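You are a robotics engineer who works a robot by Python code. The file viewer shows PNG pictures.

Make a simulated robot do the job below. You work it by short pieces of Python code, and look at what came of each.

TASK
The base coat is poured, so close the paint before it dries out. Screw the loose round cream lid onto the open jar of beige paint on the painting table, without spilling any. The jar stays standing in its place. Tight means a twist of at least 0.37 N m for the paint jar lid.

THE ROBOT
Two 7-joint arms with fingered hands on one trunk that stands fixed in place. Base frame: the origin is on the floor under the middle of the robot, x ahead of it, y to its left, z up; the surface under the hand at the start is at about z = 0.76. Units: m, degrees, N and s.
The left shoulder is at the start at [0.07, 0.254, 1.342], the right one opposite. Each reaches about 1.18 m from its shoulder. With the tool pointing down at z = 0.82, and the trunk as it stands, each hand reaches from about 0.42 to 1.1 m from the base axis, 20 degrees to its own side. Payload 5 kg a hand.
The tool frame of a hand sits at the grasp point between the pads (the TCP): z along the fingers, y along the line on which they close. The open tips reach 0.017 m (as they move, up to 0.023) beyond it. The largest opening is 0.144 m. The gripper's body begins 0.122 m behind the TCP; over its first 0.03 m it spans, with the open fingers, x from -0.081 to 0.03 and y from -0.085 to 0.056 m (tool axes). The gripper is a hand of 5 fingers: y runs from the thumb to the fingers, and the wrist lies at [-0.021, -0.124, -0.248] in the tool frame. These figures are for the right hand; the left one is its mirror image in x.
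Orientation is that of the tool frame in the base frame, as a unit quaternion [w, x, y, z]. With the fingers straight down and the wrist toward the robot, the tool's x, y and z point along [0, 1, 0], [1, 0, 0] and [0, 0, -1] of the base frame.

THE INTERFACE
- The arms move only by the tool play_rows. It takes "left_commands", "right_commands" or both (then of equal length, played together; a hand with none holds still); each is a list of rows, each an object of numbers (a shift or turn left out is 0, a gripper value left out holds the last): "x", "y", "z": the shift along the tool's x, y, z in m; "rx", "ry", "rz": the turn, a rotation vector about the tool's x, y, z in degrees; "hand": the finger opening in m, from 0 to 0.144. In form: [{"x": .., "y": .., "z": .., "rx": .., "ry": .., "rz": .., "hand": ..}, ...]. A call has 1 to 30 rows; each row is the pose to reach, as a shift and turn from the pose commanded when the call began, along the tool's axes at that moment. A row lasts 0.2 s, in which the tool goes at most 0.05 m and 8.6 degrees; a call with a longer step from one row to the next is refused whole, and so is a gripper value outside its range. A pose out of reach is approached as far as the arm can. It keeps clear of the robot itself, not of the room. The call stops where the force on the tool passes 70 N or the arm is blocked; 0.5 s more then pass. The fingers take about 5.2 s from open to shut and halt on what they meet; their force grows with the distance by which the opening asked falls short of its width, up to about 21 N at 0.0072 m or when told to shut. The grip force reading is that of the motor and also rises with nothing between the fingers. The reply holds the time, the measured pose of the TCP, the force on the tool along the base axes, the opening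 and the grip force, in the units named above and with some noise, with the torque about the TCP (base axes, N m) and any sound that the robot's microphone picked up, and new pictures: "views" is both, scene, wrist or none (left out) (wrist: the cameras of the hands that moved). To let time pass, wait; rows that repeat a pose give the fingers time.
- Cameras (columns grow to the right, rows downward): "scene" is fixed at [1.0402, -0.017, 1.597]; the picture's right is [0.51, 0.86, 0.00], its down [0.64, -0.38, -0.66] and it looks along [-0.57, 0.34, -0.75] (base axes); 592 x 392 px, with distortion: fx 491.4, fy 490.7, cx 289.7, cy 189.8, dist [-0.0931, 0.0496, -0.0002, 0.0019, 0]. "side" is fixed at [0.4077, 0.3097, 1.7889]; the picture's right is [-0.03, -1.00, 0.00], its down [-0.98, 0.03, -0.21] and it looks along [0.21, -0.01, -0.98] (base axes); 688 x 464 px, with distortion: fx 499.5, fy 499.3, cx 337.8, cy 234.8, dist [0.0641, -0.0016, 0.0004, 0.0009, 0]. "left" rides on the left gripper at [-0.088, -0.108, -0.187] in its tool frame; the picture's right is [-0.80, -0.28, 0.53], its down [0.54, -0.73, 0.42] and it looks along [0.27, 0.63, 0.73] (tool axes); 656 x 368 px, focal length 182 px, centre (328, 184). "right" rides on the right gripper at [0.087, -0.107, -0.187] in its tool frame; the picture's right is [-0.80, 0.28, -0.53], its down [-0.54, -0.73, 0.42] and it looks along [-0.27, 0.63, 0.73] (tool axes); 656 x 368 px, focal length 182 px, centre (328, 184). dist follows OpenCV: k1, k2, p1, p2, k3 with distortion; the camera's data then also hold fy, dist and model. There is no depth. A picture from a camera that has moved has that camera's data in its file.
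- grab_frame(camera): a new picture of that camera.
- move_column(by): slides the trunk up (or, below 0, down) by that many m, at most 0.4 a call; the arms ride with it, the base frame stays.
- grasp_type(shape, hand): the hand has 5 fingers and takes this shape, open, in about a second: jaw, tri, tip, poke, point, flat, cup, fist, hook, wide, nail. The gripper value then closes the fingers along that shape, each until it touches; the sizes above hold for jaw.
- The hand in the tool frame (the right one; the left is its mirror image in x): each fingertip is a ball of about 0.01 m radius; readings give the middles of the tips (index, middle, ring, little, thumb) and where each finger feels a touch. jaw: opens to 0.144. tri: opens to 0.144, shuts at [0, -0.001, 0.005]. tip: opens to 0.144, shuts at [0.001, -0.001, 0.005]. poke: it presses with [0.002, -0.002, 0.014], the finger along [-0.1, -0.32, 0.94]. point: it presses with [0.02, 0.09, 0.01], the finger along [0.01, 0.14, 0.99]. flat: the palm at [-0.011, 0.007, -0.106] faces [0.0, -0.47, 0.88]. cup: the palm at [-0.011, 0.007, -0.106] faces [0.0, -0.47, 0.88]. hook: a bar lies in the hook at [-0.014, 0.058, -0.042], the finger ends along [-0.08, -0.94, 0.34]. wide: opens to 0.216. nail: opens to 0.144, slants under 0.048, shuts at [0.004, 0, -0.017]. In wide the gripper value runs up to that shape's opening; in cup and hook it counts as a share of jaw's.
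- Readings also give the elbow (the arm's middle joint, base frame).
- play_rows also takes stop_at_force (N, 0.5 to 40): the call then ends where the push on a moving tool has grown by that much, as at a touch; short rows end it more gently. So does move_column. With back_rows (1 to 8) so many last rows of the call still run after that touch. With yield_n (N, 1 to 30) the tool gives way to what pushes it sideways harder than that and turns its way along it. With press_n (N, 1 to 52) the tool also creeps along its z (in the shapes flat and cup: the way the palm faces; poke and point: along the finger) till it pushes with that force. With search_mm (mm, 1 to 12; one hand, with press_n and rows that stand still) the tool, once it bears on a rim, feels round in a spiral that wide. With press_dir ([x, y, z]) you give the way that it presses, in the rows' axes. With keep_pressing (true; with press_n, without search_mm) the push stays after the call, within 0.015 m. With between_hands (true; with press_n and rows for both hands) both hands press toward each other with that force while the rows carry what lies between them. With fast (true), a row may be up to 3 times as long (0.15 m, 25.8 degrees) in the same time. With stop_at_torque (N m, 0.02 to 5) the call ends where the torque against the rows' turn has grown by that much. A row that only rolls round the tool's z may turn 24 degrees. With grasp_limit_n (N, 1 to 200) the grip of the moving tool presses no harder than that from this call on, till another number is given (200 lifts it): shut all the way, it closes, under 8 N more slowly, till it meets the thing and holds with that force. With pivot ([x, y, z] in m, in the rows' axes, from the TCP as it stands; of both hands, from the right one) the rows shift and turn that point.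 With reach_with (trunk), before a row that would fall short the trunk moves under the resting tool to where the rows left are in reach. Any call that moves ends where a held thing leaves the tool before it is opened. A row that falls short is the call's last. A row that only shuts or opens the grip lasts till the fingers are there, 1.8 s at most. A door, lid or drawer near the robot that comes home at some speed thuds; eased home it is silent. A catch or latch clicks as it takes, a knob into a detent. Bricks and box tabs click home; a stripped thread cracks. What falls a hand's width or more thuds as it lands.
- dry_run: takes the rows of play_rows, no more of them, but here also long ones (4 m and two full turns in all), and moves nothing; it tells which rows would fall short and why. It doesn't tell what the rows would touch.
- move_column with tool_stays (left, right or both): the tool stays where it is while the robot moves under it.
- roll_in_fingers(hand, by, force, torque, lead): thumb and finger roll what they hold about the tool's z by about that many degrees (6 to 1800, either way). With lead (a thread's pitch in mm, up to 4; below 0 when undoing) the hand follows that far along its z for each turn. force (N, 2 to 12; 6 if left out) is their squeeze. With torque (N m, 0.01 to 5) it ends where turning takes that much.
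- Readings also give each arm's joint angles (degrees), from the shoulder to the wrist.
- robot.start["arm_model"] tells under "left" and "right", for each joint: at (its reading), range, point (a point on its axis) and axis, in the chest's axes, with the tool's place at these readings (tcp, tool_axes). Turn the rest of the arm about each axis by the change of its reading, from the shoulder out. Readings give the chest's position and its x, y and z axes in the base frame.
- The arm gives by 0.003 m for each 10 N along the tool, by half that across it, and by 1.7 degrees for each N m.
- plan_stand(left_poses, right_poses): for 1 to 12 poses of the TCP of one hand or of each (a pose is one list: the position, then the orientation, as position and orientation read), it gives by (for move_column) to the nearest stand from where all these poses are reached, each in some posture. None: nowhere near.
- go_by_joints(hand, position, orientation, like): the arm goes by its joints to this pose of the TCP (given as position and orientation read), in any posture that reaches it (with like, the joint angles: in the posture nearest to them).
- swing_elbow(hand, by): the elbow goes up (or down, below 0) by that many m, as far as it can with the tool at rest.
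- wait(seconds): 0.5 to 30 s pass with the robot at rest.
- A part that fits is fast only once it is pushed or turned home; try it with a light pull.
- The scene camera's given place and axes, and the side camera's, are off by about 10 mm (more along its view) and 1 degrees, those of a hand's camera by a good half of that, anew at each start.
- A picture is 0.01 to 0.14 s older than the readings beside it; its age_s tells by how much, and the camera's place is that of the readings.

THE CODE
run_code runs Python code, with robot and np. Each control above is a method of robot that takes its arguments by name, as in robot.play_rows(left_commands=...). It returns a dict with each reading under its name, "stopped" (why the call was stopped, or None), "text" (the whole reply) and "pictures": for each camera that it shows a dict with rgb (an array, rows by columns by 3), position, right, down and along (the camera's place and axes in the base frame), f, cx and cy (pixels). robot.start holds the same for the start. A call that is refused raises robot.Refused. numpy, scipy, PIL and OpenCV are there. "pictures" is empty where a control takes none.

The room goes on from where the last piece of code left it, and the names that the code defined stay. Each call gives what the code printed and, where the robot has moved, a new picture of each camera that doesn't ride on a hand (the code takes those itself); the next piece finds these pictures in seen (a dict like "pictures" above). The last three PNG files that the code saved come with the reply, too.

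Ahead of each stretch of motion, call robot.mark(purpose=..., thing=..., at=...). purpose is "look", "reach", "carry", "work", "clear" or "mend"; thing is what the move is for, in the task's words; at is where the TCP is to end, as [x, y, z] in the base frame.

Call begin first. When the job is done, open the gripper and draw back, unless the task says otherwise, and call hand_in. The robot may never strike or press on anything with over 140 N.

Request:
begin()

```text
The code runs in /workdir/runs/start0.
time: 0.0
left_position: [0.5276, 0.569, 1.0434]
left_orientation: [-0.001, 0.707, 0.707, -0.001]
left_ft_force: [0.3, 0.5, 0.4]
left_torque: [0.03, 0.0, -0.02]
left_gripper_width: 0.1437
left_grasp_force: 0.1
left_shape: jaw
left_fingertips: [[-0.0091, 0.0815, 0.005], [0.0161, 0.0819, 0.0057], [0.0386, 0.0828, 0.0003], [0.0611, 0.0802, -0.0256], [0.0004, -0.0826, 0.0028]]
left_joint angles: [-18.1, 54.8, 36.4, 126.5, 60.2, -83.3, 12.2]
left_elbow: [0.0197, 0.6472, 1.0923]
right_position: [0.8324, -0.0293, 1.0014]
right_orientation: [0.0, 0.707, 0.708, -0.001]
right_ft_force: [0.3, -0.5, 0.1]
right_torque: [-0.01, 0.0, 0.01]
right_gripper_width: 0.1439
right_grasp_force: 0.0
right_shape: jaw
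right_fingertips: [[0.0095, 0.0814, 0.0053], [-0.0162, 0.0822, 0.0062], [-0.0389, 0.083, -0.0004], [-0.0607, 0.0795, -0.0252], [-0.0002, -0.0827, 0.0032]]
right_joint angles: [68.7, 25.0, -71.7, 93.2, 38.0, -82.3, 63.1]
right_elbow: [0.4812, -0.4192, 1.1954]
trunk travel left (down, up): [-0.44, 0.5]
chest position: [0.0058, 0.0023, 1.3421]
chest axes: [[1.0, -0.0002, -0.0047], [0.0002, 1.0, -0.0021], [0.0047, 0.0021, 1.0]]
at 0 s; pictures: scene, side
```

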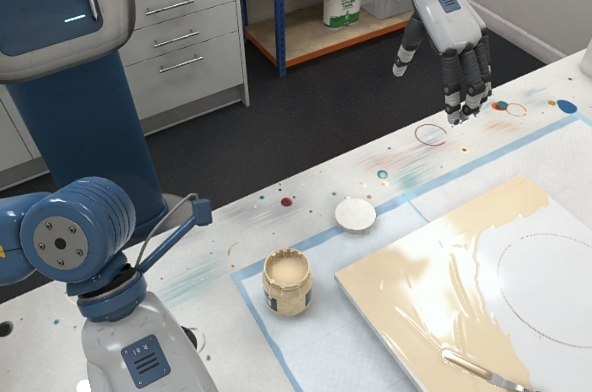

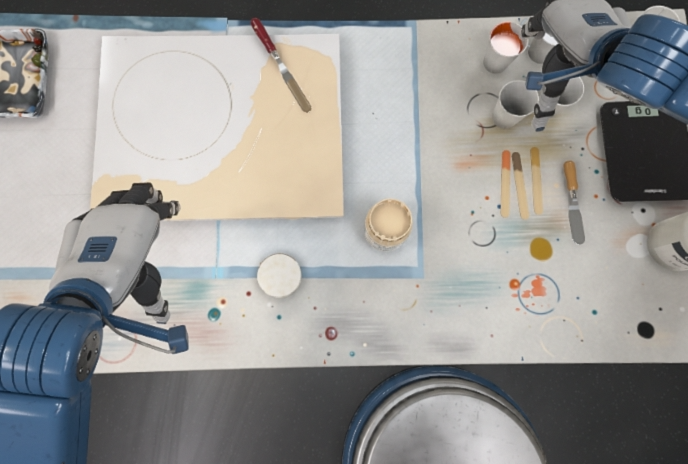

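```python
import numpy as np, cv2
from PIL import Image
print(robot.start.keys())
print(robot.start['text'])
for k,v in robot.start['pictures'].items():
    print(k,{a:(b if a!='rgb' else b.shape) for a,b in v.items()})
print(robot.start['arm_model'])
def crop(p,box,s,name):
    im=Image.fromarray(p['rgb'] if isinstance(p,dict) else p).crop(box)
    im=im.resize((im.width*s,im.height*s),Image.BICUBIC); im.save(name)
P=robot.start['pictures']
crop(P['scene'],(240,180,400,330),6,'a.png')
crop(P['side'],(240,180,440,310),5,'b.png')
```

```text
dict_keys(['stopped', 'text', 'time', 'left_position', 'left_orientation', 'left_ft_force', 'left_torque', 'left_gripper_width', 'left_grasp_force', 'left_shape', 'left_fingertips', 'left_joint angles', 'left_elbow', 'right_position', 'right_orientation', 'right_ft_force', 'right_torque', 'right_gripper_width', 'right_grasp_force', 'right_shape', 'right_fingertips', 'right_joint angles', 'right_elbow', 'trunk travel left (down, up)', 'chest position', 'chest axes', 'pictures', 'arm_model'])
time: 0.0
left_position: [0.5276, 0.569, 1.0434]
left_orientation: [-0.001, 0.707, 0.707, -0.001]
left_ft_force: [0.3, 0.5, 0.4]
left_torque: [0.03, 0.0, -0.02]
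left_gripper_width: 0.1437
left_grasp_force: 0.1
left_shape: jaw
left_fingertips: [[-0.0091, 0.0815, 0.005], [0.0161, 0.0819, 0.0057], [0.0386, 0.0828, 0.0003], [0.0611, 0.0802, -0.0256], [0.0004, -0.0826, 0.0028]]
left_joint angles: [-18.1, 54.8, 36.4, 126.5, 60.2, -83.3, 12.2]
left_elbow: [0.0197, 0.6472, 1.0923]
right_position: [0.8324, -0.0293, 1.0014]
right_orientation: [0.0, 0.707, 0.708, -0.001]
right_ft_force: [0.3, -0.5, 0.1]
right_torque: [-0.01, 0.0, 0.01]
right_gripper_width: 0.1439
right_grasp_force: 0.0
right_shape: jaw
right_fingertips: [[0.0095, 0.0814, 0.0053], [-0.0162, 0.0822, 0.0062], [-0.0389, 0.083, -0.0004], [-0.0607, 0.0795, -0.0252], [-0.0002, -0.0827, 0.0032]]
right_joint angles: [68.7, 25.0, -71.7, 93.2, 38.0, -82.3, 63.1]
right_elbow: [0.4812, -0.4192, 1.1954]
trunk travel left (down, up): [-0.44, 0.5]
chest position: [0.0058, 0.0023, 1.3421]
chest axes: [[1.0, -0.0002, -0.0047], [0.0002, 1.0, -0.0021], [0.0047, 0.0021, 1.0]]
scene {'position': array([ 1.0402, -0.017 ,  1.597 ]), 'right': array([0.5089, 0.8608, 0.    ]), 'down': array([ 0.6441, -0.3807, -0.6635]), 'along': array([-0.5712,  0.3376, -0.7482]), 'f': 491.4, 'cx': 289.7, 'cy': 189.8, 'fy': 490.7, 'dist': array([-0.0931,  0.0496, -0.0002,  0.0019,  0.    ]), 'model': 'radial', 'age_s': 0.044, 'rgb': (392, 592, 3)}
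right {'position': array([0.7247, 0.0566, 1.1883]), 'right': array([ 0.2856, -0.796 ,  0.5337]), 'down': array([-0.726 , -0.5432, -0.4216]), 'along': array([ 0.6255, -0.2671, -0.7331]), 'f': 181.9, 'cx': 328.0, 'cy': 184.0, 'age_s': 0.033, 'rgb': (368, 656, 3)}
left {'position': array([0.4204, 0.4806, 1.2306]), 'right': array([-0.2853, -0.7963, -0.5335]), 'down': array([-0.7251,  0.5433, -0.4232]), 'along': array([ 0.6268,  0.2661, -0.7323]), 'f': 181.9, 'cx': 328.0, 'cy': 184.0, 'age_s': 0.042, 'rgb': (368, 656, 3)}
side {'position': array([0.4077, 0.3097, 1.7889]), 'right': array([-0.0291, -0.9996,  0.    ]), 'down': array([-0.9774,  0.0285, -0.2094]), 'along': array([ 0.2094, -0.0061, -0.9778]), 'f': 499.5, 'cx': 337.8, 'cy': 234.8, 'fy': 499.3, 'dist': array([ 0.0641, -0.0016,  0.0004,  0.0009,  0.    ]), 'model': 'radial', 'age_s': 0.031, 'rgb': (464, 688, 3)}
{'left': {'at': [-18.15, 54.8, 36.37, 126.47, 60.19, -83.33, 12.19], 'range': [[-66.0, 170.0], [-23.0, 147.0], [-147.0, 147.0], [2.0, 144.0], [-164.0, 164.0], [-115.0, 115.0], [-172.0, 172.0]], 'point': [[0.0637, 0.1689, 0.0011], [0.0637, 0.251, 0.0013], [0.0388, 0.3658, -0.0755], [0.013, 0.6459, -0.2472], [0.1434, 0.6469, -0.1893], [0.3905, 0.5847, -0.0431], [0.424, 0.5848, -0.0868]], 'axis': [[0.0, -1.0, -0.0021], [0.9517, 0.0006, -0.307], [0.177, -0.8183, 0.5469], [0.3624, -0.4625, -0.8092], [-0.8411, 0.2117, -0.4978], [-0.1682, -0.977, -0.1314], [-0.6083, -0.002, 0.7937]], 'slides': [False, False, False, False, False, False, False], 'tcp': [0.5168, 0.5641, -0.2904], 'tool_axes': [[0.0006, 1.0, 0.003], [1.0, -0.0006, 0.0081], [0.0081, 0.003, -1.0]]}, 'right': {'at': [68.75, 24.98, -71.72, 93.24, 37.99, -82.26, 63.05], 'range': [[-66.0, 170.0], [-23.0, 147.0], [-147.0, 147.0], [2.0, 144.0], [-164.0, 164.0],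 [-115.0, 115.0], [-172.0, 172.0]], 'point': [[0.0637, -0.1744, 0.0004], [0.0637, -0.2565, 0.0002], [0.1825, -0.3157, -0.0455], [0.4769, -0.4236, -0.1468], [0.5681, -0.3146, -0.1346], [0.6968, -0.0552, -0.0849], [0.7303, -0.0551, -0.1285]], 'axis': [[0.0, -1.0, -0.0021], [-0.3581, 0.0019, -0.9337], [0.8463, -0.4216, -0.3255], [0.2164, -0.2862, 0.9334], [0.4381, 0.8829, 0.1691], [0.7076, -0.4547, 0.5409], [0.6084, 0.0026, -0.7936]], 'slides': [False, False, False, False, False, False, False], 'tcp': [0.8232, -0.0331, -0.332], 'tool_axes': [[-0.0002, 1.0, 0.0032], [1.0, 0.0002, 0.0083], [0.0083, 0.0032, -1.0]]}}
at 0 s; pictures: a.png, b.png
```

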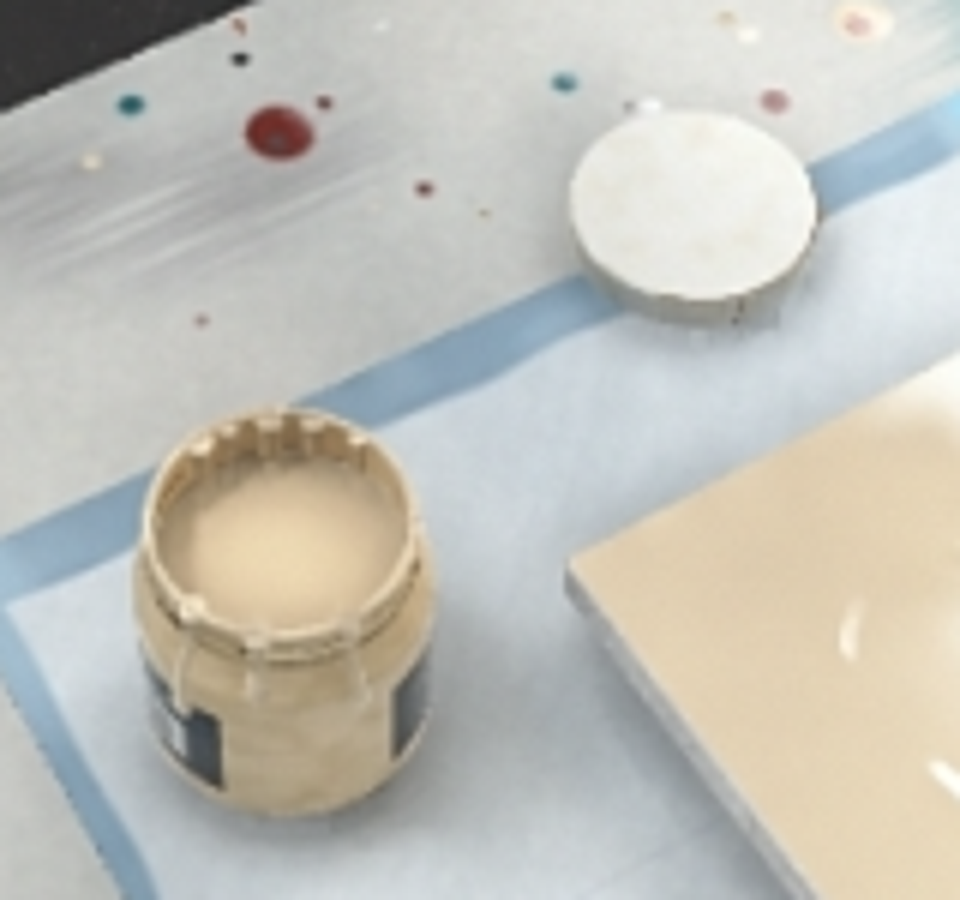

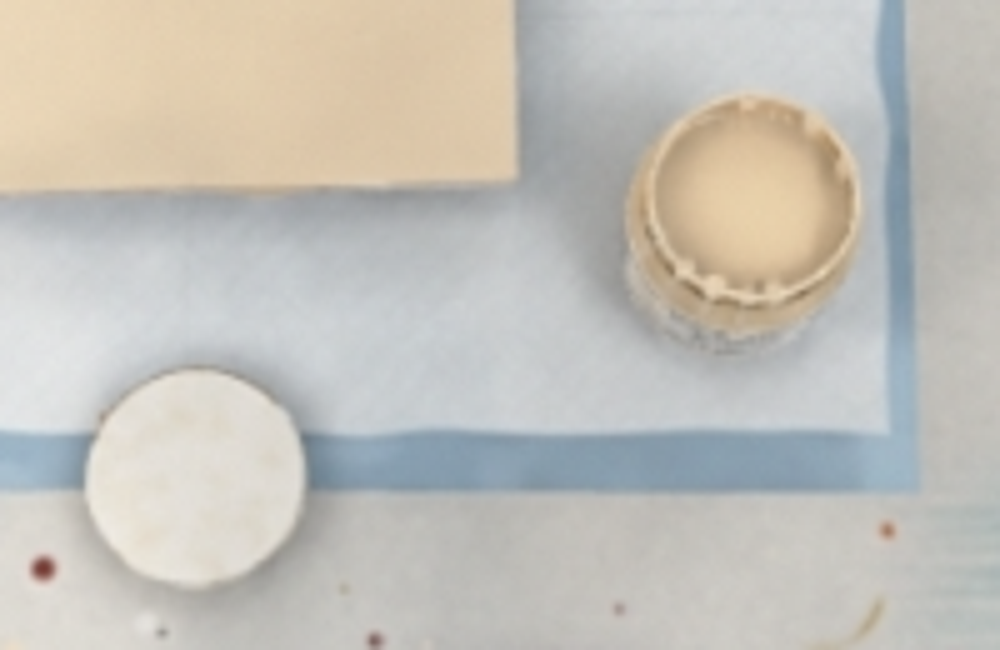

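```python
def ray(p,u,v):
    K=np.array([[p['f'],0,p['cx']],[0,p.get('fy',p['f']),p['cy']],[0,0,1.]])
    d=np.array(p.get('dist',np.zeros(5)),float)
    n=cv2.undistortPoints(np.array([[[u,v]]],float),K,d)[0,0]
    r=n[0]*np.array(p['right'])+n[1]*np.array(p['down'])+np.array(p['along'])
    return np.array(p['position']),r/np.linalg.norm(r)
def proj(p,X):
    X=np.atleast_2d(X)-p['position']
    c=np.stack([X@p['right'],X@p['down'],X@p['along']],1)
    K=np.array([[p['f'],0,p['cx']],[0,p.get('fy',p['f']),p['cy']],[0,0,1.]])
    d=np.array(p.get('dist',np.zeros(5)),float)
    return cv2.projectPoints(c,np.zeros(3),np.zeros(3),K,d)[0][:,0]
def onz(p,u,v,z):
    o,r=ray(p,u,v); return o+r*(z-o[2])/r[2]
def tri(*rs):
    A=np.zeros((3,3));b=np.zeros(3)
    for o,r in rs:
        M=np.eye(3)-np.outer(r,r);A+=M;b+=M@o
    X=np.linalg.solve(A,b)
    return X,[np.linalg.norm(np.cross(X-o,r)) for o,r in rs]
np.set_printoptions(precision=4,suppress=True)
sc,sd=P['scene'],P['side']
def A(x,y): return 240+(x+.5)/6-.5,180+(y+.5)/6-.5
def B(x,y): return 240+(x+.5)/5-.5,180+(y+.5)/5-.5
print('lid',tri(ray(sc,*A(693,205)),ray(sd,*B(195,477))))
print('jar rim',tri(ray(sc,*A(281,526)),ray(sd,*B(753,197))))
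print('canvas corner',tri(ray(sc,*A(568,563)),ray(sd,*B(518,180))))
print('pad corner',tri(ray(sc,*A(6,603)),ray(sd,*B(889,433))))
print('spot',tri(ray(sc,*A(424,188)),ray(sd,*B(375,640))))
print('spot',tri(ray(sc,*A(775,100)),ray(sd,*B(43,568))))
print('spot',tri(ray(sc,*A(201,320)),ray(sd,*B(619,608))))
crop(P['left'],(0,0,656,368),2,'a.png')
crop(P['right'],(0,0,656,368),2,'b.png')
crop(P['side'],(0,0,688,464),2,'c.png')
```

```text
lid (array([0.5462, 0.43  , 0.7834]), [np.float64(0.005252918357925833), np.float64(0.005252918357925758)])
jar rim (array([0.6349, 0.2091, 0.8704]), [np.float64(0.005827524638798157), np.float64(0.005827524638798123)])
canvas corner (array([0.6595, 0.2969, 0.812 ]), [np.float64(0.006232919510066461), np.float64(0.006232919510066595)])
pad corner (array([0.5585, 0.1484, 0.7698]), [np.float64(0.007267899876177617), np.float64(0.007267899876177584)])
spot (array([0.4798, 0.3596, 0.7671]), [np.float64(0.0055860827361250975), np.float64(0.005586082736124955)])
spot (array([0.5127, 0.4933, 0.7695]), [np.float64(0.005107549876277781), np.float64(0.005107549876277813)])
spot (array([0.49  , 0.2607, 0.7668]), [np.float64(0.006044325136598682), np.float64(0.006044325136598828)])
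at 0 s; pictures: a.png, b.png, c.png
```

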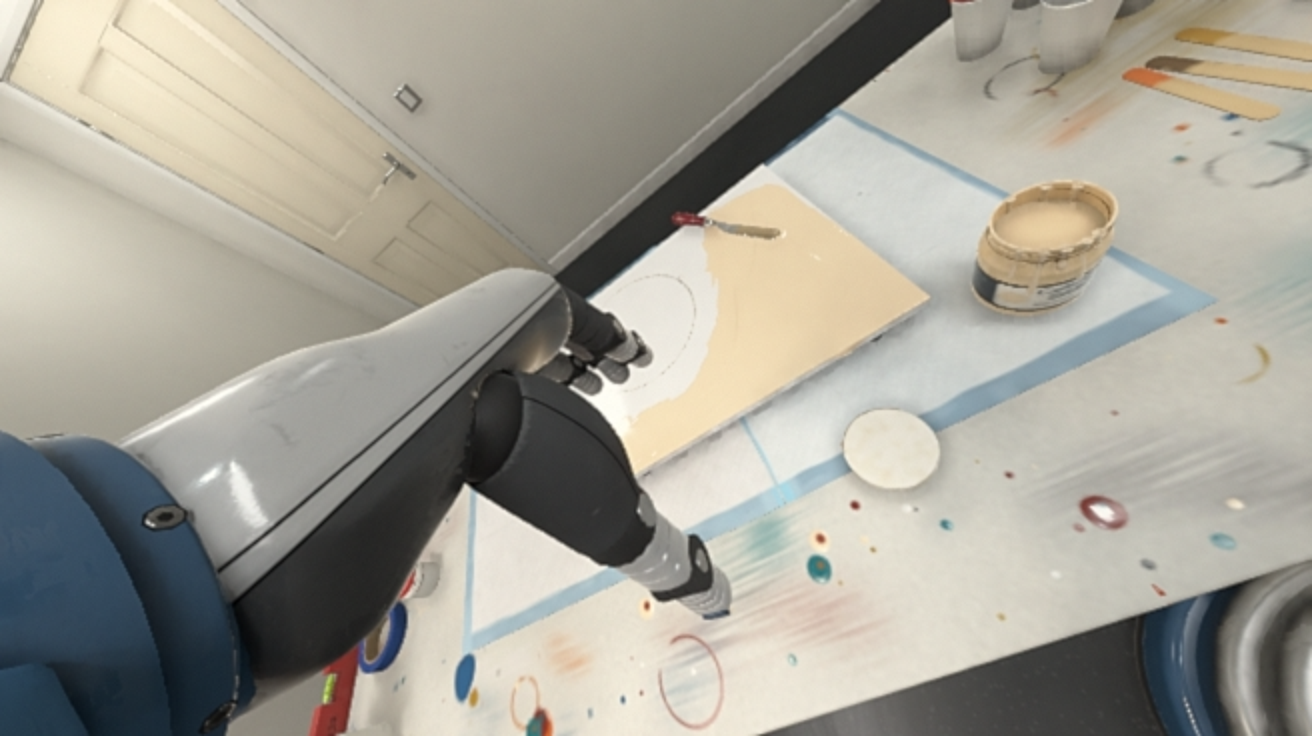

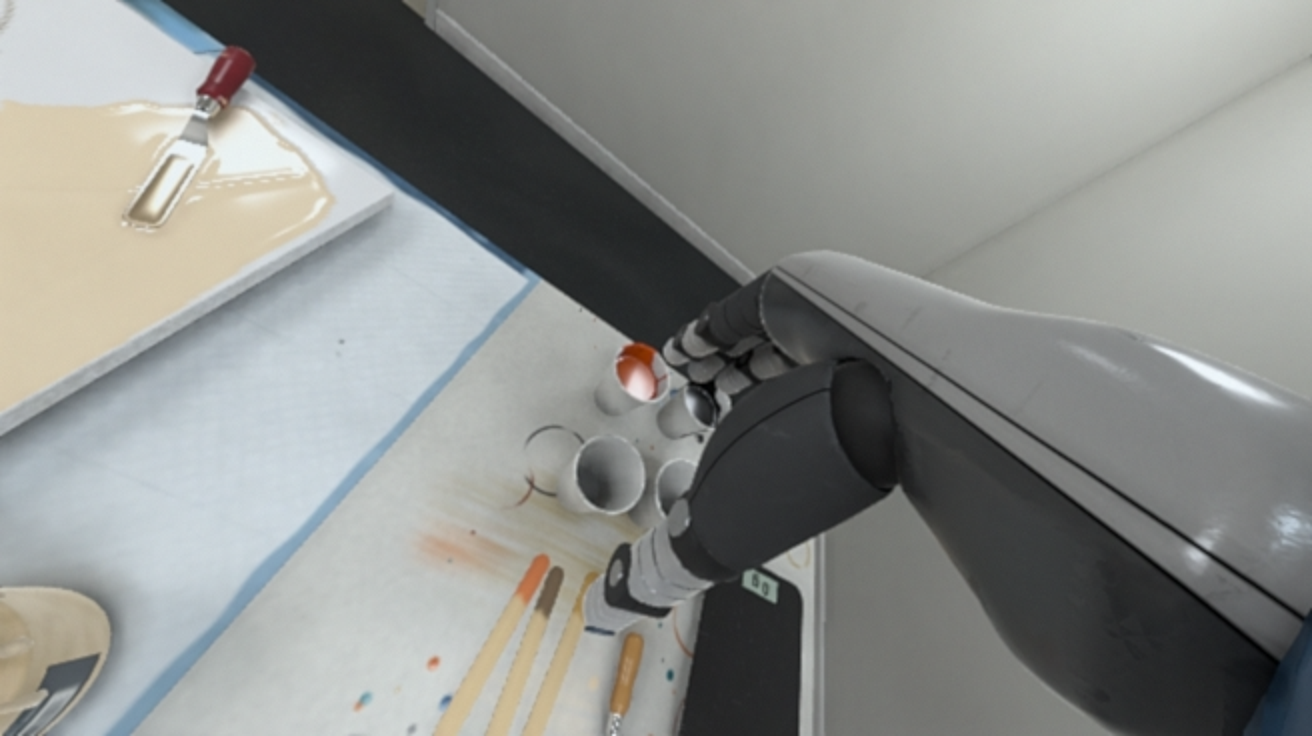

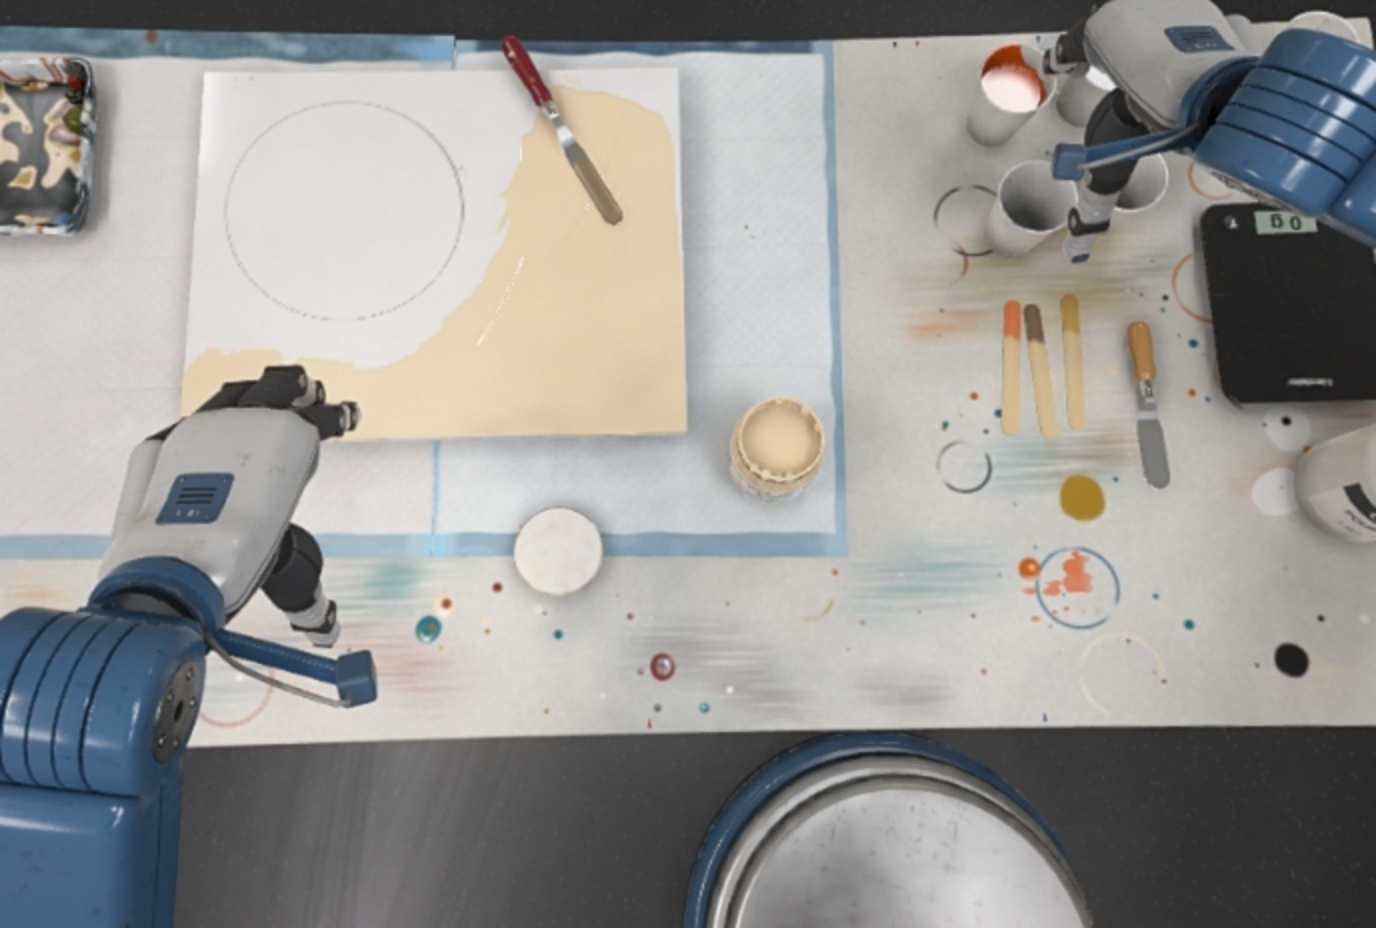

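```python
def grab(cam,n=4):
    ims=[]
    for i in range(n):
        r=robot.grab_frame(camera=cam); p=r['pictures'][cam]; ims.append(p['rgb'].astype(float))
    p=dict(p); p['rgb']=np.clip(np.mean(ims,0)+.5,0,255).astype(np.uint8); p['reading']={k:v for k,v in r.items() if k!='pictures'}
    return p
G0={c:grab(c,4) for c in ['scene','side','left','right']}
print(G0['left']['reading'])
def ortho(p,z,x0=0.36,x1=1.08,y0=-0.25,y1=0.75,res=0.001):
    xs=np.arange(x1,x0,-res); ys=np.arange(y1,y0,-res)
    X,Y=np.meshgrid(xs,ys,indexing='ij')
    Pn=np.stack([X.ravel(),Y.ravel(),np.full(X.size,z)],1)-p['position']
    c=np.stack([Pn@p['right'],Pn@p['down'],Pn@p['along']],1)
    x=c[:,0]/c[:,2];y=c[:,1]/c[:,2]
    k1,k2,p1,p2,k3=p.get('dist',np.zeros(5))
    r2=x*x+y*y; g=1+k1*r2+k2*r2*r2
    xd=x*g+2*p1*x*y+p2*(r2+2*x*x); yd=y*g+p1*(r2+2*y*y)+2*p2*x*y
    u=p['f']*xd+p['cx'];v=p.get('fy',p['f'])*yd+p['cy']
    u[c[:,2]<0.01]=-10
    return cv2.remap(p['rgb'],u.reshape(X.shape).astype('f4'),v.reshape(X.shape).astype('f4'),cv2.INTER_CUBIC)
O={c:ortho(G0[c],0.76) for c in G0}
Image.fromarray(np.vstack([O['scene'],O['side']])).save('a.png')
Image.fromarray(np.vstack([O['left'],O['right']])).save('b.png')
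```

```text
{'stopped': None, 'text': 'taken', 'taken': ''}
at 0 s; pictures: a.png, b.png
```

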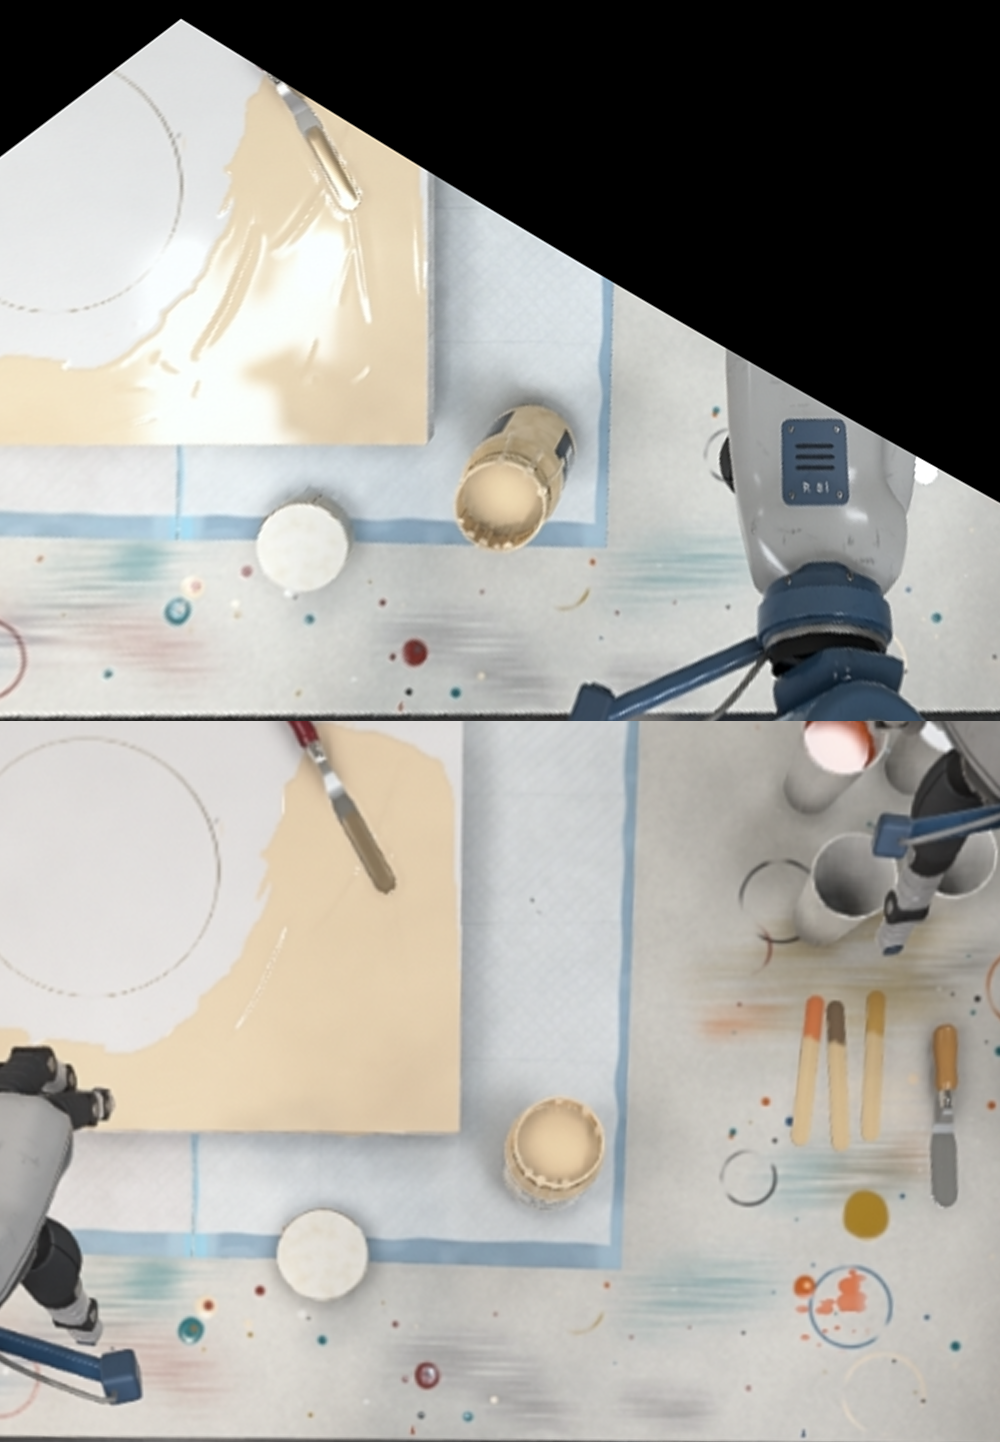

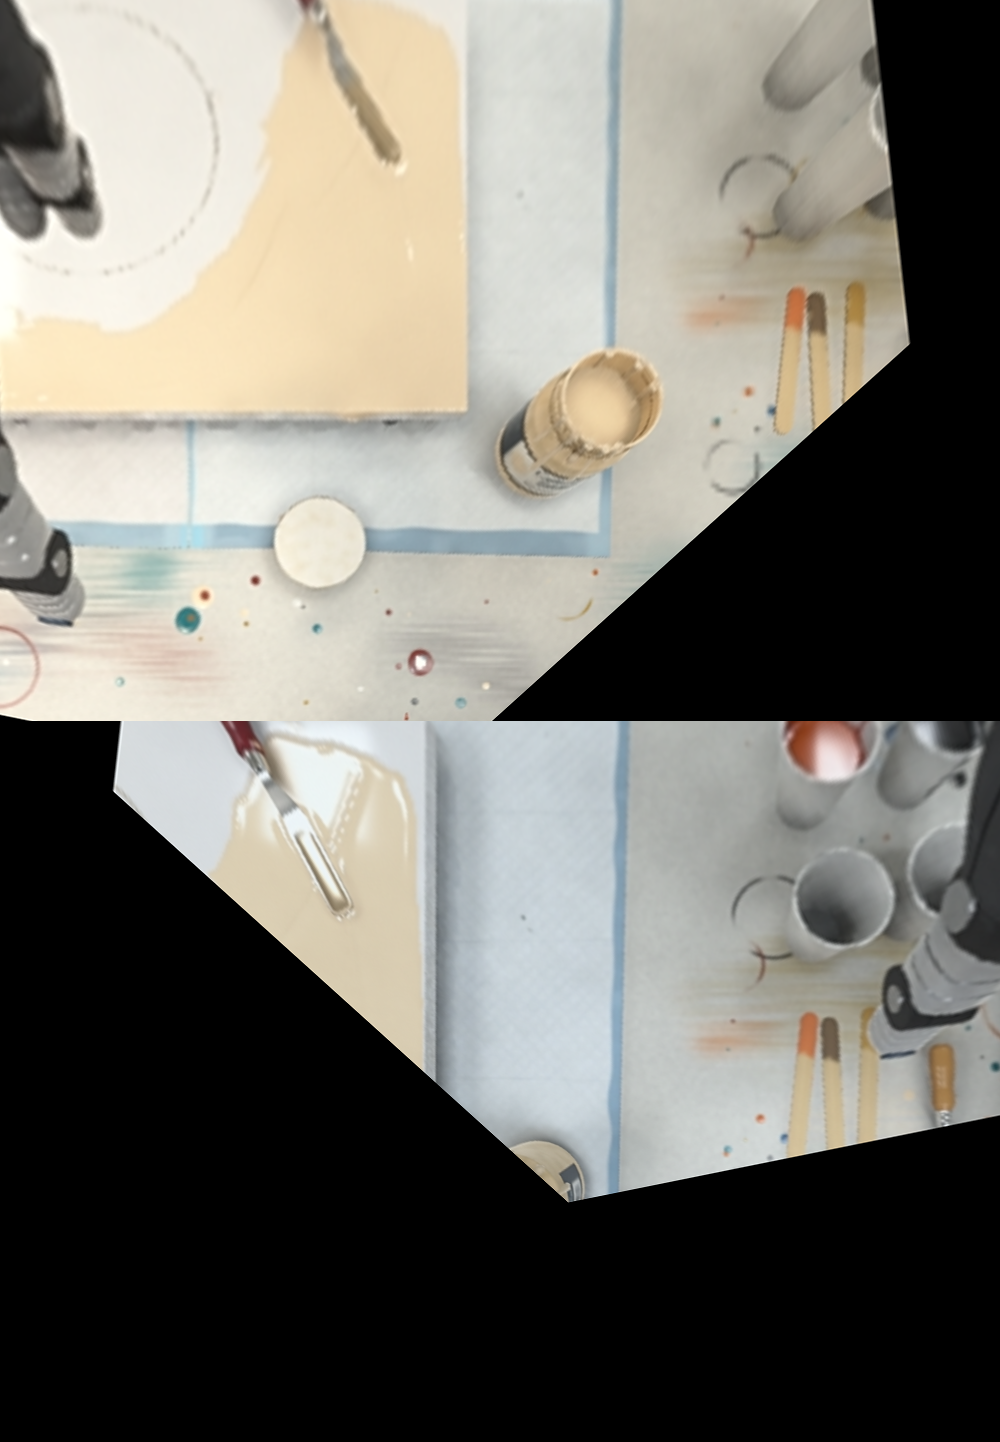

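```python
from scipy.optimize import least_squares
from scipy.spatial.transform import Rotation as Rot
sp={
's1':dict(scene=(247,571),side=(260,569),left=(255,580)),
's2':dict(scene=(310,619),side=(322,619),left=(317,629)),
's3':dict(scene=(383,602),side=(395,603),left=(388,612)),
's4':dict(scene=(482,592),side=(495,591),left=(487,601)),
's5':dict(scene=(592,562),side=(606,564),left=(595,572)),
's6':dict(scene=(409,692),side=(421,694),left=(414,701)),
's7':dict(scene=(456,692),side=(468,695),left=(461,703)),
's9':dict(scene=(108,674),side=(123,673),left=(120,681)),
's11':dict(side=(766,380),left=(748,391),right=(760,397)),
's12':dict(scene=(716,411),side=(733,412),left=(716,422),right=(727,430)),
's13':dict(side=(532,179),left=(520,194),right=(523,196)),
's14':dict(side=(739,283),left=(722,297),right=(733,300)),
's15':dict(scene=(937,618),side=(955,625)),
's16':dict(scene=(728,607),side=(744,611)),
's18':dict(side=(775,419),left=(757,429),right=(770,437)),
's19':dict(scene=(298,693),side=(311,694),left=(306,702)),
}
def refine(im,c,r,R=8):
    c0,r0=c,r
    for it in range(3):
        ci,ri=int(round(c)),int(round(r))
        w=im[ri-R-2:ri+R+3,ci-R-2:ci+R+3].astype(float)
        if w.shape[:2]!=(2*R+5,2*R+5): return None
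        yy,xx=np.mgrid[-R-2:R+3,-R-2:R+3]; rr=np.hypot(xx+ci-c,yy+ri-r)
        ok=w.sum(2)>0
        bg=np.median(w[(rr>R)&(rr<R+2.5)&ok],0)
        d=np.linalg.norm(w-bg,axis=2)*(rr<=R)*ok
        m=d.max(); d=np.clip(d-0.35*m,0,0.3*m)
        c=ci+(d*xx).sum()/d.sum(); r=ri+(d*yy).sum()/d.sum()
    return c,r,m
obs=[]  # (cam, pic, name, uv)
for n,d in sp.items():
    for cam,(c,r) in d.items():
        if (n,cam)==('s18','right'): c2,r2=c,r
        else: c2,r2,m=refine(O[cam],c,r)
        if np.hypot(c2-c,r2-r)>1.5: print(n,cam,c,r,c2,r2)
        X=np.array([1.08-r2*.001,0.75-c2*.001,0.76])
        obs.append((cam,G0[cam],n,proj(G0[cam],X)[0]))
cams=['scene','side','left','right']
def corr(p,d):
    M=np.stack([p['right'],p['down'],p['along']],1)
    U,_,Vt=np.linalg.svd(M); M=U@Vt
    q=dict(p); q['position']=p['position']+M@d[:3]
    M2=M@Rot.from_rotvec(d[3:]).as_matrix()
    q['right'],q['down'],q['along']=M2.T
    return q
def BA(obs,zprior=(0.76,0.006)):
    names=sorted({o[2] for o in obs})
    x0=np.zeros(25+2*len(names)); x0[24]=0.76
    for i,n in enumerate(names):
        x0[25+2*i:27+2*i]=np.mean([onz(o[1],*o[3],0.76)[:2] for o in obs if o[2]==n],0)
    sig=np.array(([.006,.006,.01]+[np.radians(.6)]*3)*2+([.0035,.0035,.005]+[np.radians(.35)]*3)*2)
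    groups={}
    for o in obs: groups.setdefault(id(o[1]),[]).append(o)
    def f(x):
        res=[]
        for g in groups.values():
            k=cams.index(g[0][0]); q=corr(g[0][1],x[6*k:6*k+6])
            X=np.array([[*x[25+2*names.index(o[2]):27+2*names.index(o[2])],x[24]] for o in g])
            res.append(((proj(q,X)-np.array([o[3] for o in g]))/0.25).ravel())
        res.append(x[:24]/sig); res.append([(x[24]-zprior[0])/zprior[1]])
        return np.concatenate(res)
    s=least_squares(f,x0,x_scale=0.01,loss='soft_l1',f_scale=2)
    cov=np.linalg.inv(s.jac.T@s.jac); sd_=np.sqrt(np.diag(cov))
    D={c:s.x[6*k:6*k+6] for k,c in enumerate(cams)}
    print('rms px',np.sqrt(np.mean(s.fun[:2*len(obs)]**2))*0.25,'max',np.abs(s.fun[:2*len(obs)]).max()*.25,'table',s.x[24],sd_[24],'pt sd',sd_[25:27])
    for c in cams: print(c,D[c][:3]*1000,np.degrees(D[c][3:]))
    return D,s.x[24],{n:s.x[25+2*i:27+2*i] for i,n in enumerate(names)}
D,ZT,PT=BA(obs)
C0={c:corr(G0[c],D[c]) for c in cams}
sc,sd,lf=C0['scene'],C0['side'],C0['left']
print('lid',tri(ray(sc,*A(693,205)),ray(sd,*B(195,477)),ray(lf,891/2-.25,448.5/2-.25)))
print('jar rim',tri(ray(sc,*A(281,526)),ray(sd,*B(753,197)),ray(lf,1053/2-.25,217/2-.25)))
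print('canvas corner',tri(ray(sc,*A(568,563)),ray(sd,*B(518,180)),ray(lf,930/2-.25,296/2-.25)))
crop(G0['left'],(400,70,600,260),5,'a.png')
crop(G0['scene'],(250,185,390,325),7,'b.png')
```

```text
s2 left 317 629 315.88738351030634 627.5140298331465
s4 side 495 591 494.9683891220911 592.7548425520479
s7 left 461 703 460.37317226378036 700.8542588572435
s9 side 123 673 122.46499373050983 679.0707168735823
rms px 0.4029260078401229 max 3.5396719495325897 table 0.7600805874974614 0.004272355082022943 pt sd [0.0033 0.0031]
scene [ 0.1806 -1.6552 -0.6541] [ 0.1244 -0.8214  0.4576]
side [-0.7764  2.8519  3.813 ] [-0.4896 -0.1076 -0.3287]
left [-2.3137 -2.32   -6.3421] [-0.0301  0.3045 -0.0176]
right [-1.6388  1.4764  8.8212] [0.188  0.0488 0.1973]
lid (array([0.5313, 0.4281, 0.7742]), [np.float64(0.0009809908599047357), np.float64(0.0013243358781241216), np.float64(0.0021719699928606333)])
jar rim (array([0.6222, 0.2064, 0.8632]), [np.float64(0.0013006741300002336), np.float64(0.0009456913787743597), np.float64(0.0022010566964047644)])
canvas corner (array([0.6472, 0.2952, 0.8033]), [np.float64(0.0007843031887189566), np.float64(0.0008490481037917162), np.float64(0.0002765433082277575)])
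at 0 s; pictures: a.png, b.png
```

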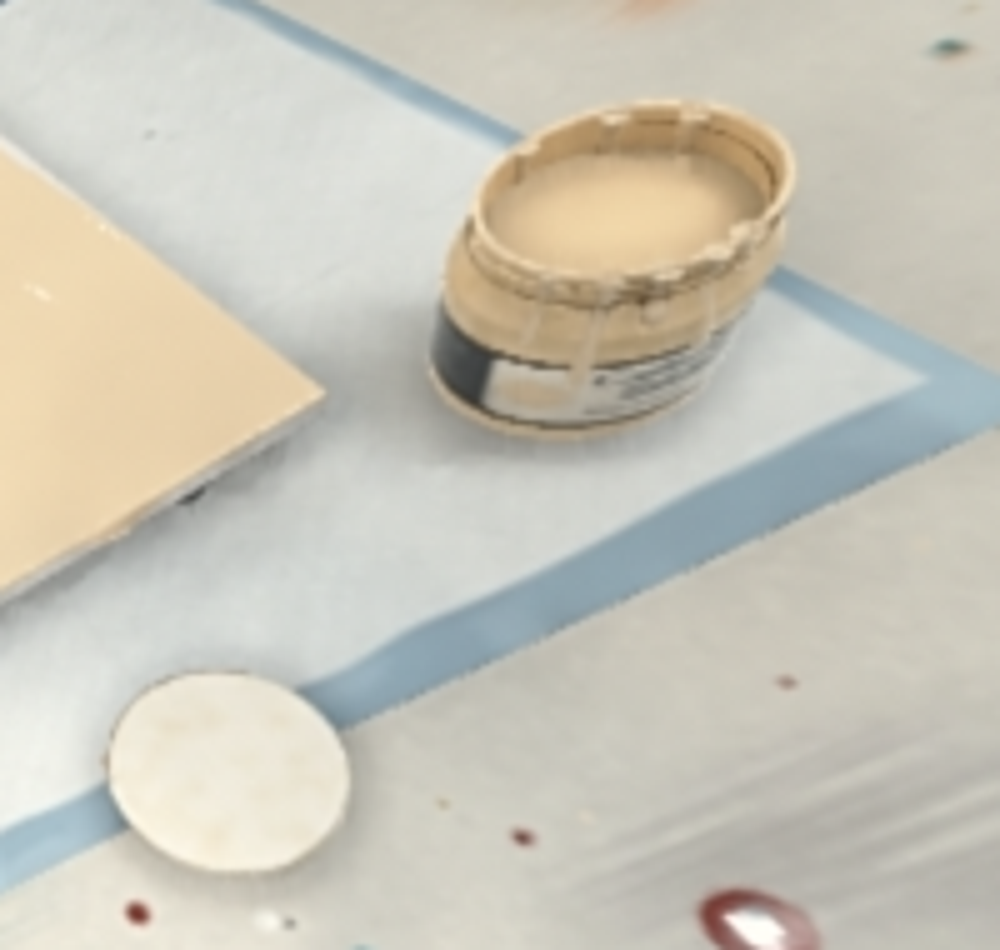

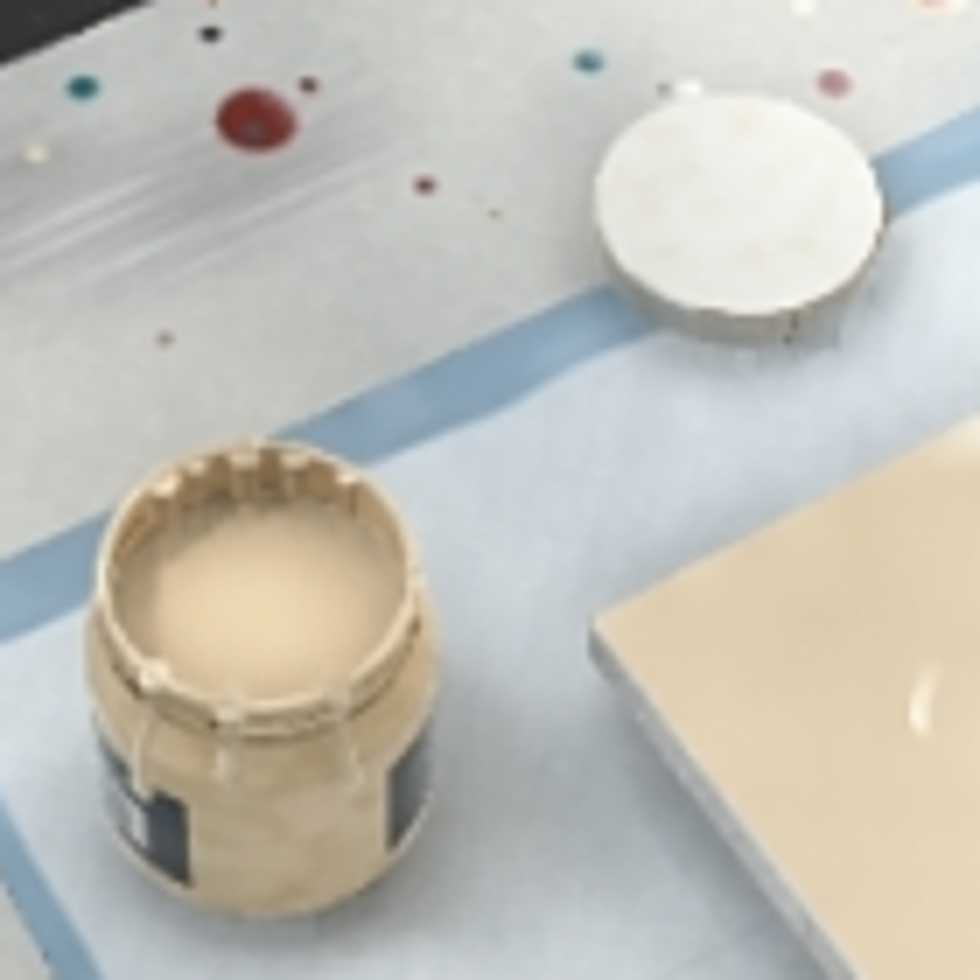

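```python
obs=[o for o in obs if (o[2],o[0]) not in [('s9','side'),('s18','right')]]
D,ZT,PT=BA(obs)
C0={c:corr(G0[c],D[c]) for c in cams}
for o in obs:
    e=proj(C0[o[0]],[*PT[o[2]],ZT])[0]-o[3]
    if np.abs(e).max()>.4: print(o[0],o[2],e)
def uv(box,s,pts): return [(box[0]+(x+.5)/s-.5,box[1]+(y+.5)/s-.5) for x,y in pts]
def fitcircle(views,x0,fixz=None,fixr=None):
    def f(x):
        z=x[2] if fixz is None else fixz; r=x[3] if fixr is None else fixr
        return np.array([np.linalg.norm(onz(p,u,v,z)[:2]-x[:2])-r for p,pts in views for u,v in pts])*1000
    s=least_squares(f,x0,x_scale=.01,loss='soft_l1'); return s.x,np.std(s.fun)
lidv={'scene':uv((250,185),7,[(594,205),(740,94),(884,210),(740,313),(640,283),(840,280),(840,122),(632,130)]),
'left':uv((400,70),5,[(109,765),(215,672),(350,780),(240,872),(150,840),(310,705),(150,690),(320,847)]),
'side':uv((240,180),5,[(86,477),(195,368),(305,477),(195,587),(118,400),(272,400),(118,555),(272,555)])}
rimv={'scene':uv((250,185),7,[(99,575),(260,439),(419,580),(270,713),(380,665),(380,487),(140,487),(128,655)]),
'left':uv((400,70),5,[(473,215),(670,99),(796,170),(590,285),(510,267),(560,121),(765,120),(775,222)]),
'side':uv((240,180),5,[(646,197),(753,92),(860,197),(753,304),(678,122),(829,272),(829,122)])}
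print(fitcircle([(C0[c],v) for c,v in lidv.items()],[.53,.43,.775,.045]))
print(fitcircle([(C0[c],v) for c,v in rimv.items()],[.62,.2,.86,.04]))
def overlay(p,circs,box,s,pts=()):
    im=np.array(Image.fromarray(p['rgb']).crop(box).resize(((box[2]-box[0])*s,(box[3]-box[1])*s),Image.BICUBIC))
    t=np.linspace(0,2*np.pi,60)
    for (x,y,z,r),col in circs:
        q=proj(p,np.stack([x+r*np.cos(t),y+r*np.sin(t),z+0*t],1))
        q=(q-np.array(box[:2])+.5)*s-.5
        for a in q: cv2.circle(im,(int(round(a[0])),int(round(a[1]))),1,col,-1)
    for X in pts:
        a=(proj(p,X)[0]-np.array(box[:2])+.5)*s-.5
        cv2.drawMarker(im,(int(round(a[0])),int(round(a[1]))),(255,0,255),cv2.MARKER_CROSS,12,1)
    return im
LID=fitcircle([(C0[c],v) for c,v in lidv.items()],[.53,.43,.775,.045])[0]
RIM=fitcircle([(C0[c],v) for c,v in rimv.items()],[.62,.2,.86,.04])[0]
circs=[(LID,(255,0,0)),((*LID[:2],ZT,LID[3]),(0,160,0)),(RIM,(255,0,0)),((*RIM[:2],ZT+.003,.046),(0,160,0)),((*RIM[:2],ZT+.075,.046),(0,0,255))]
Image.fromarray(overlay(C0['scene'],circs,(250,185,390,325),7)).save('a.png')
Image.fromarray(overlay(C0['left'],circs,(400,70,600,260),5)).save('b.png')
Image.fromarray(overlay(C0['side'],circs,(240,180,440,310),5)).save('c.png')
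```

```text
rms px 0.1398707387183807 max 0.6495018856050478 table 0.7592510736002805 0.004263796815488407 pt sd [0.0032 0.0031]
scene [-0.963  -2.363  -0.3045] [ 0.0613 -0.7664  0.4472]
side [-0.231   3.8754  3.9867] [-0.4568 -0.1363 -0.3589]
left [-2.0231 -2.2702 -5.8446] [-0.042   0.3223  0.0157]
right [-1.6035  0.4377  8.3911] [0.0702 0.0804 0.0861]
side s7 [-0.1278 -0.6495]
(array([0.5319, 0.4281, 0.776 , 0.0441]), np.float64(0.9417165999274961))
(array([0.6226, 0.2072, 0.8649, 0.0407]), np.float64(0.6489430910300867))
at 0 s; pictures: a.png, b.png, c.png
```

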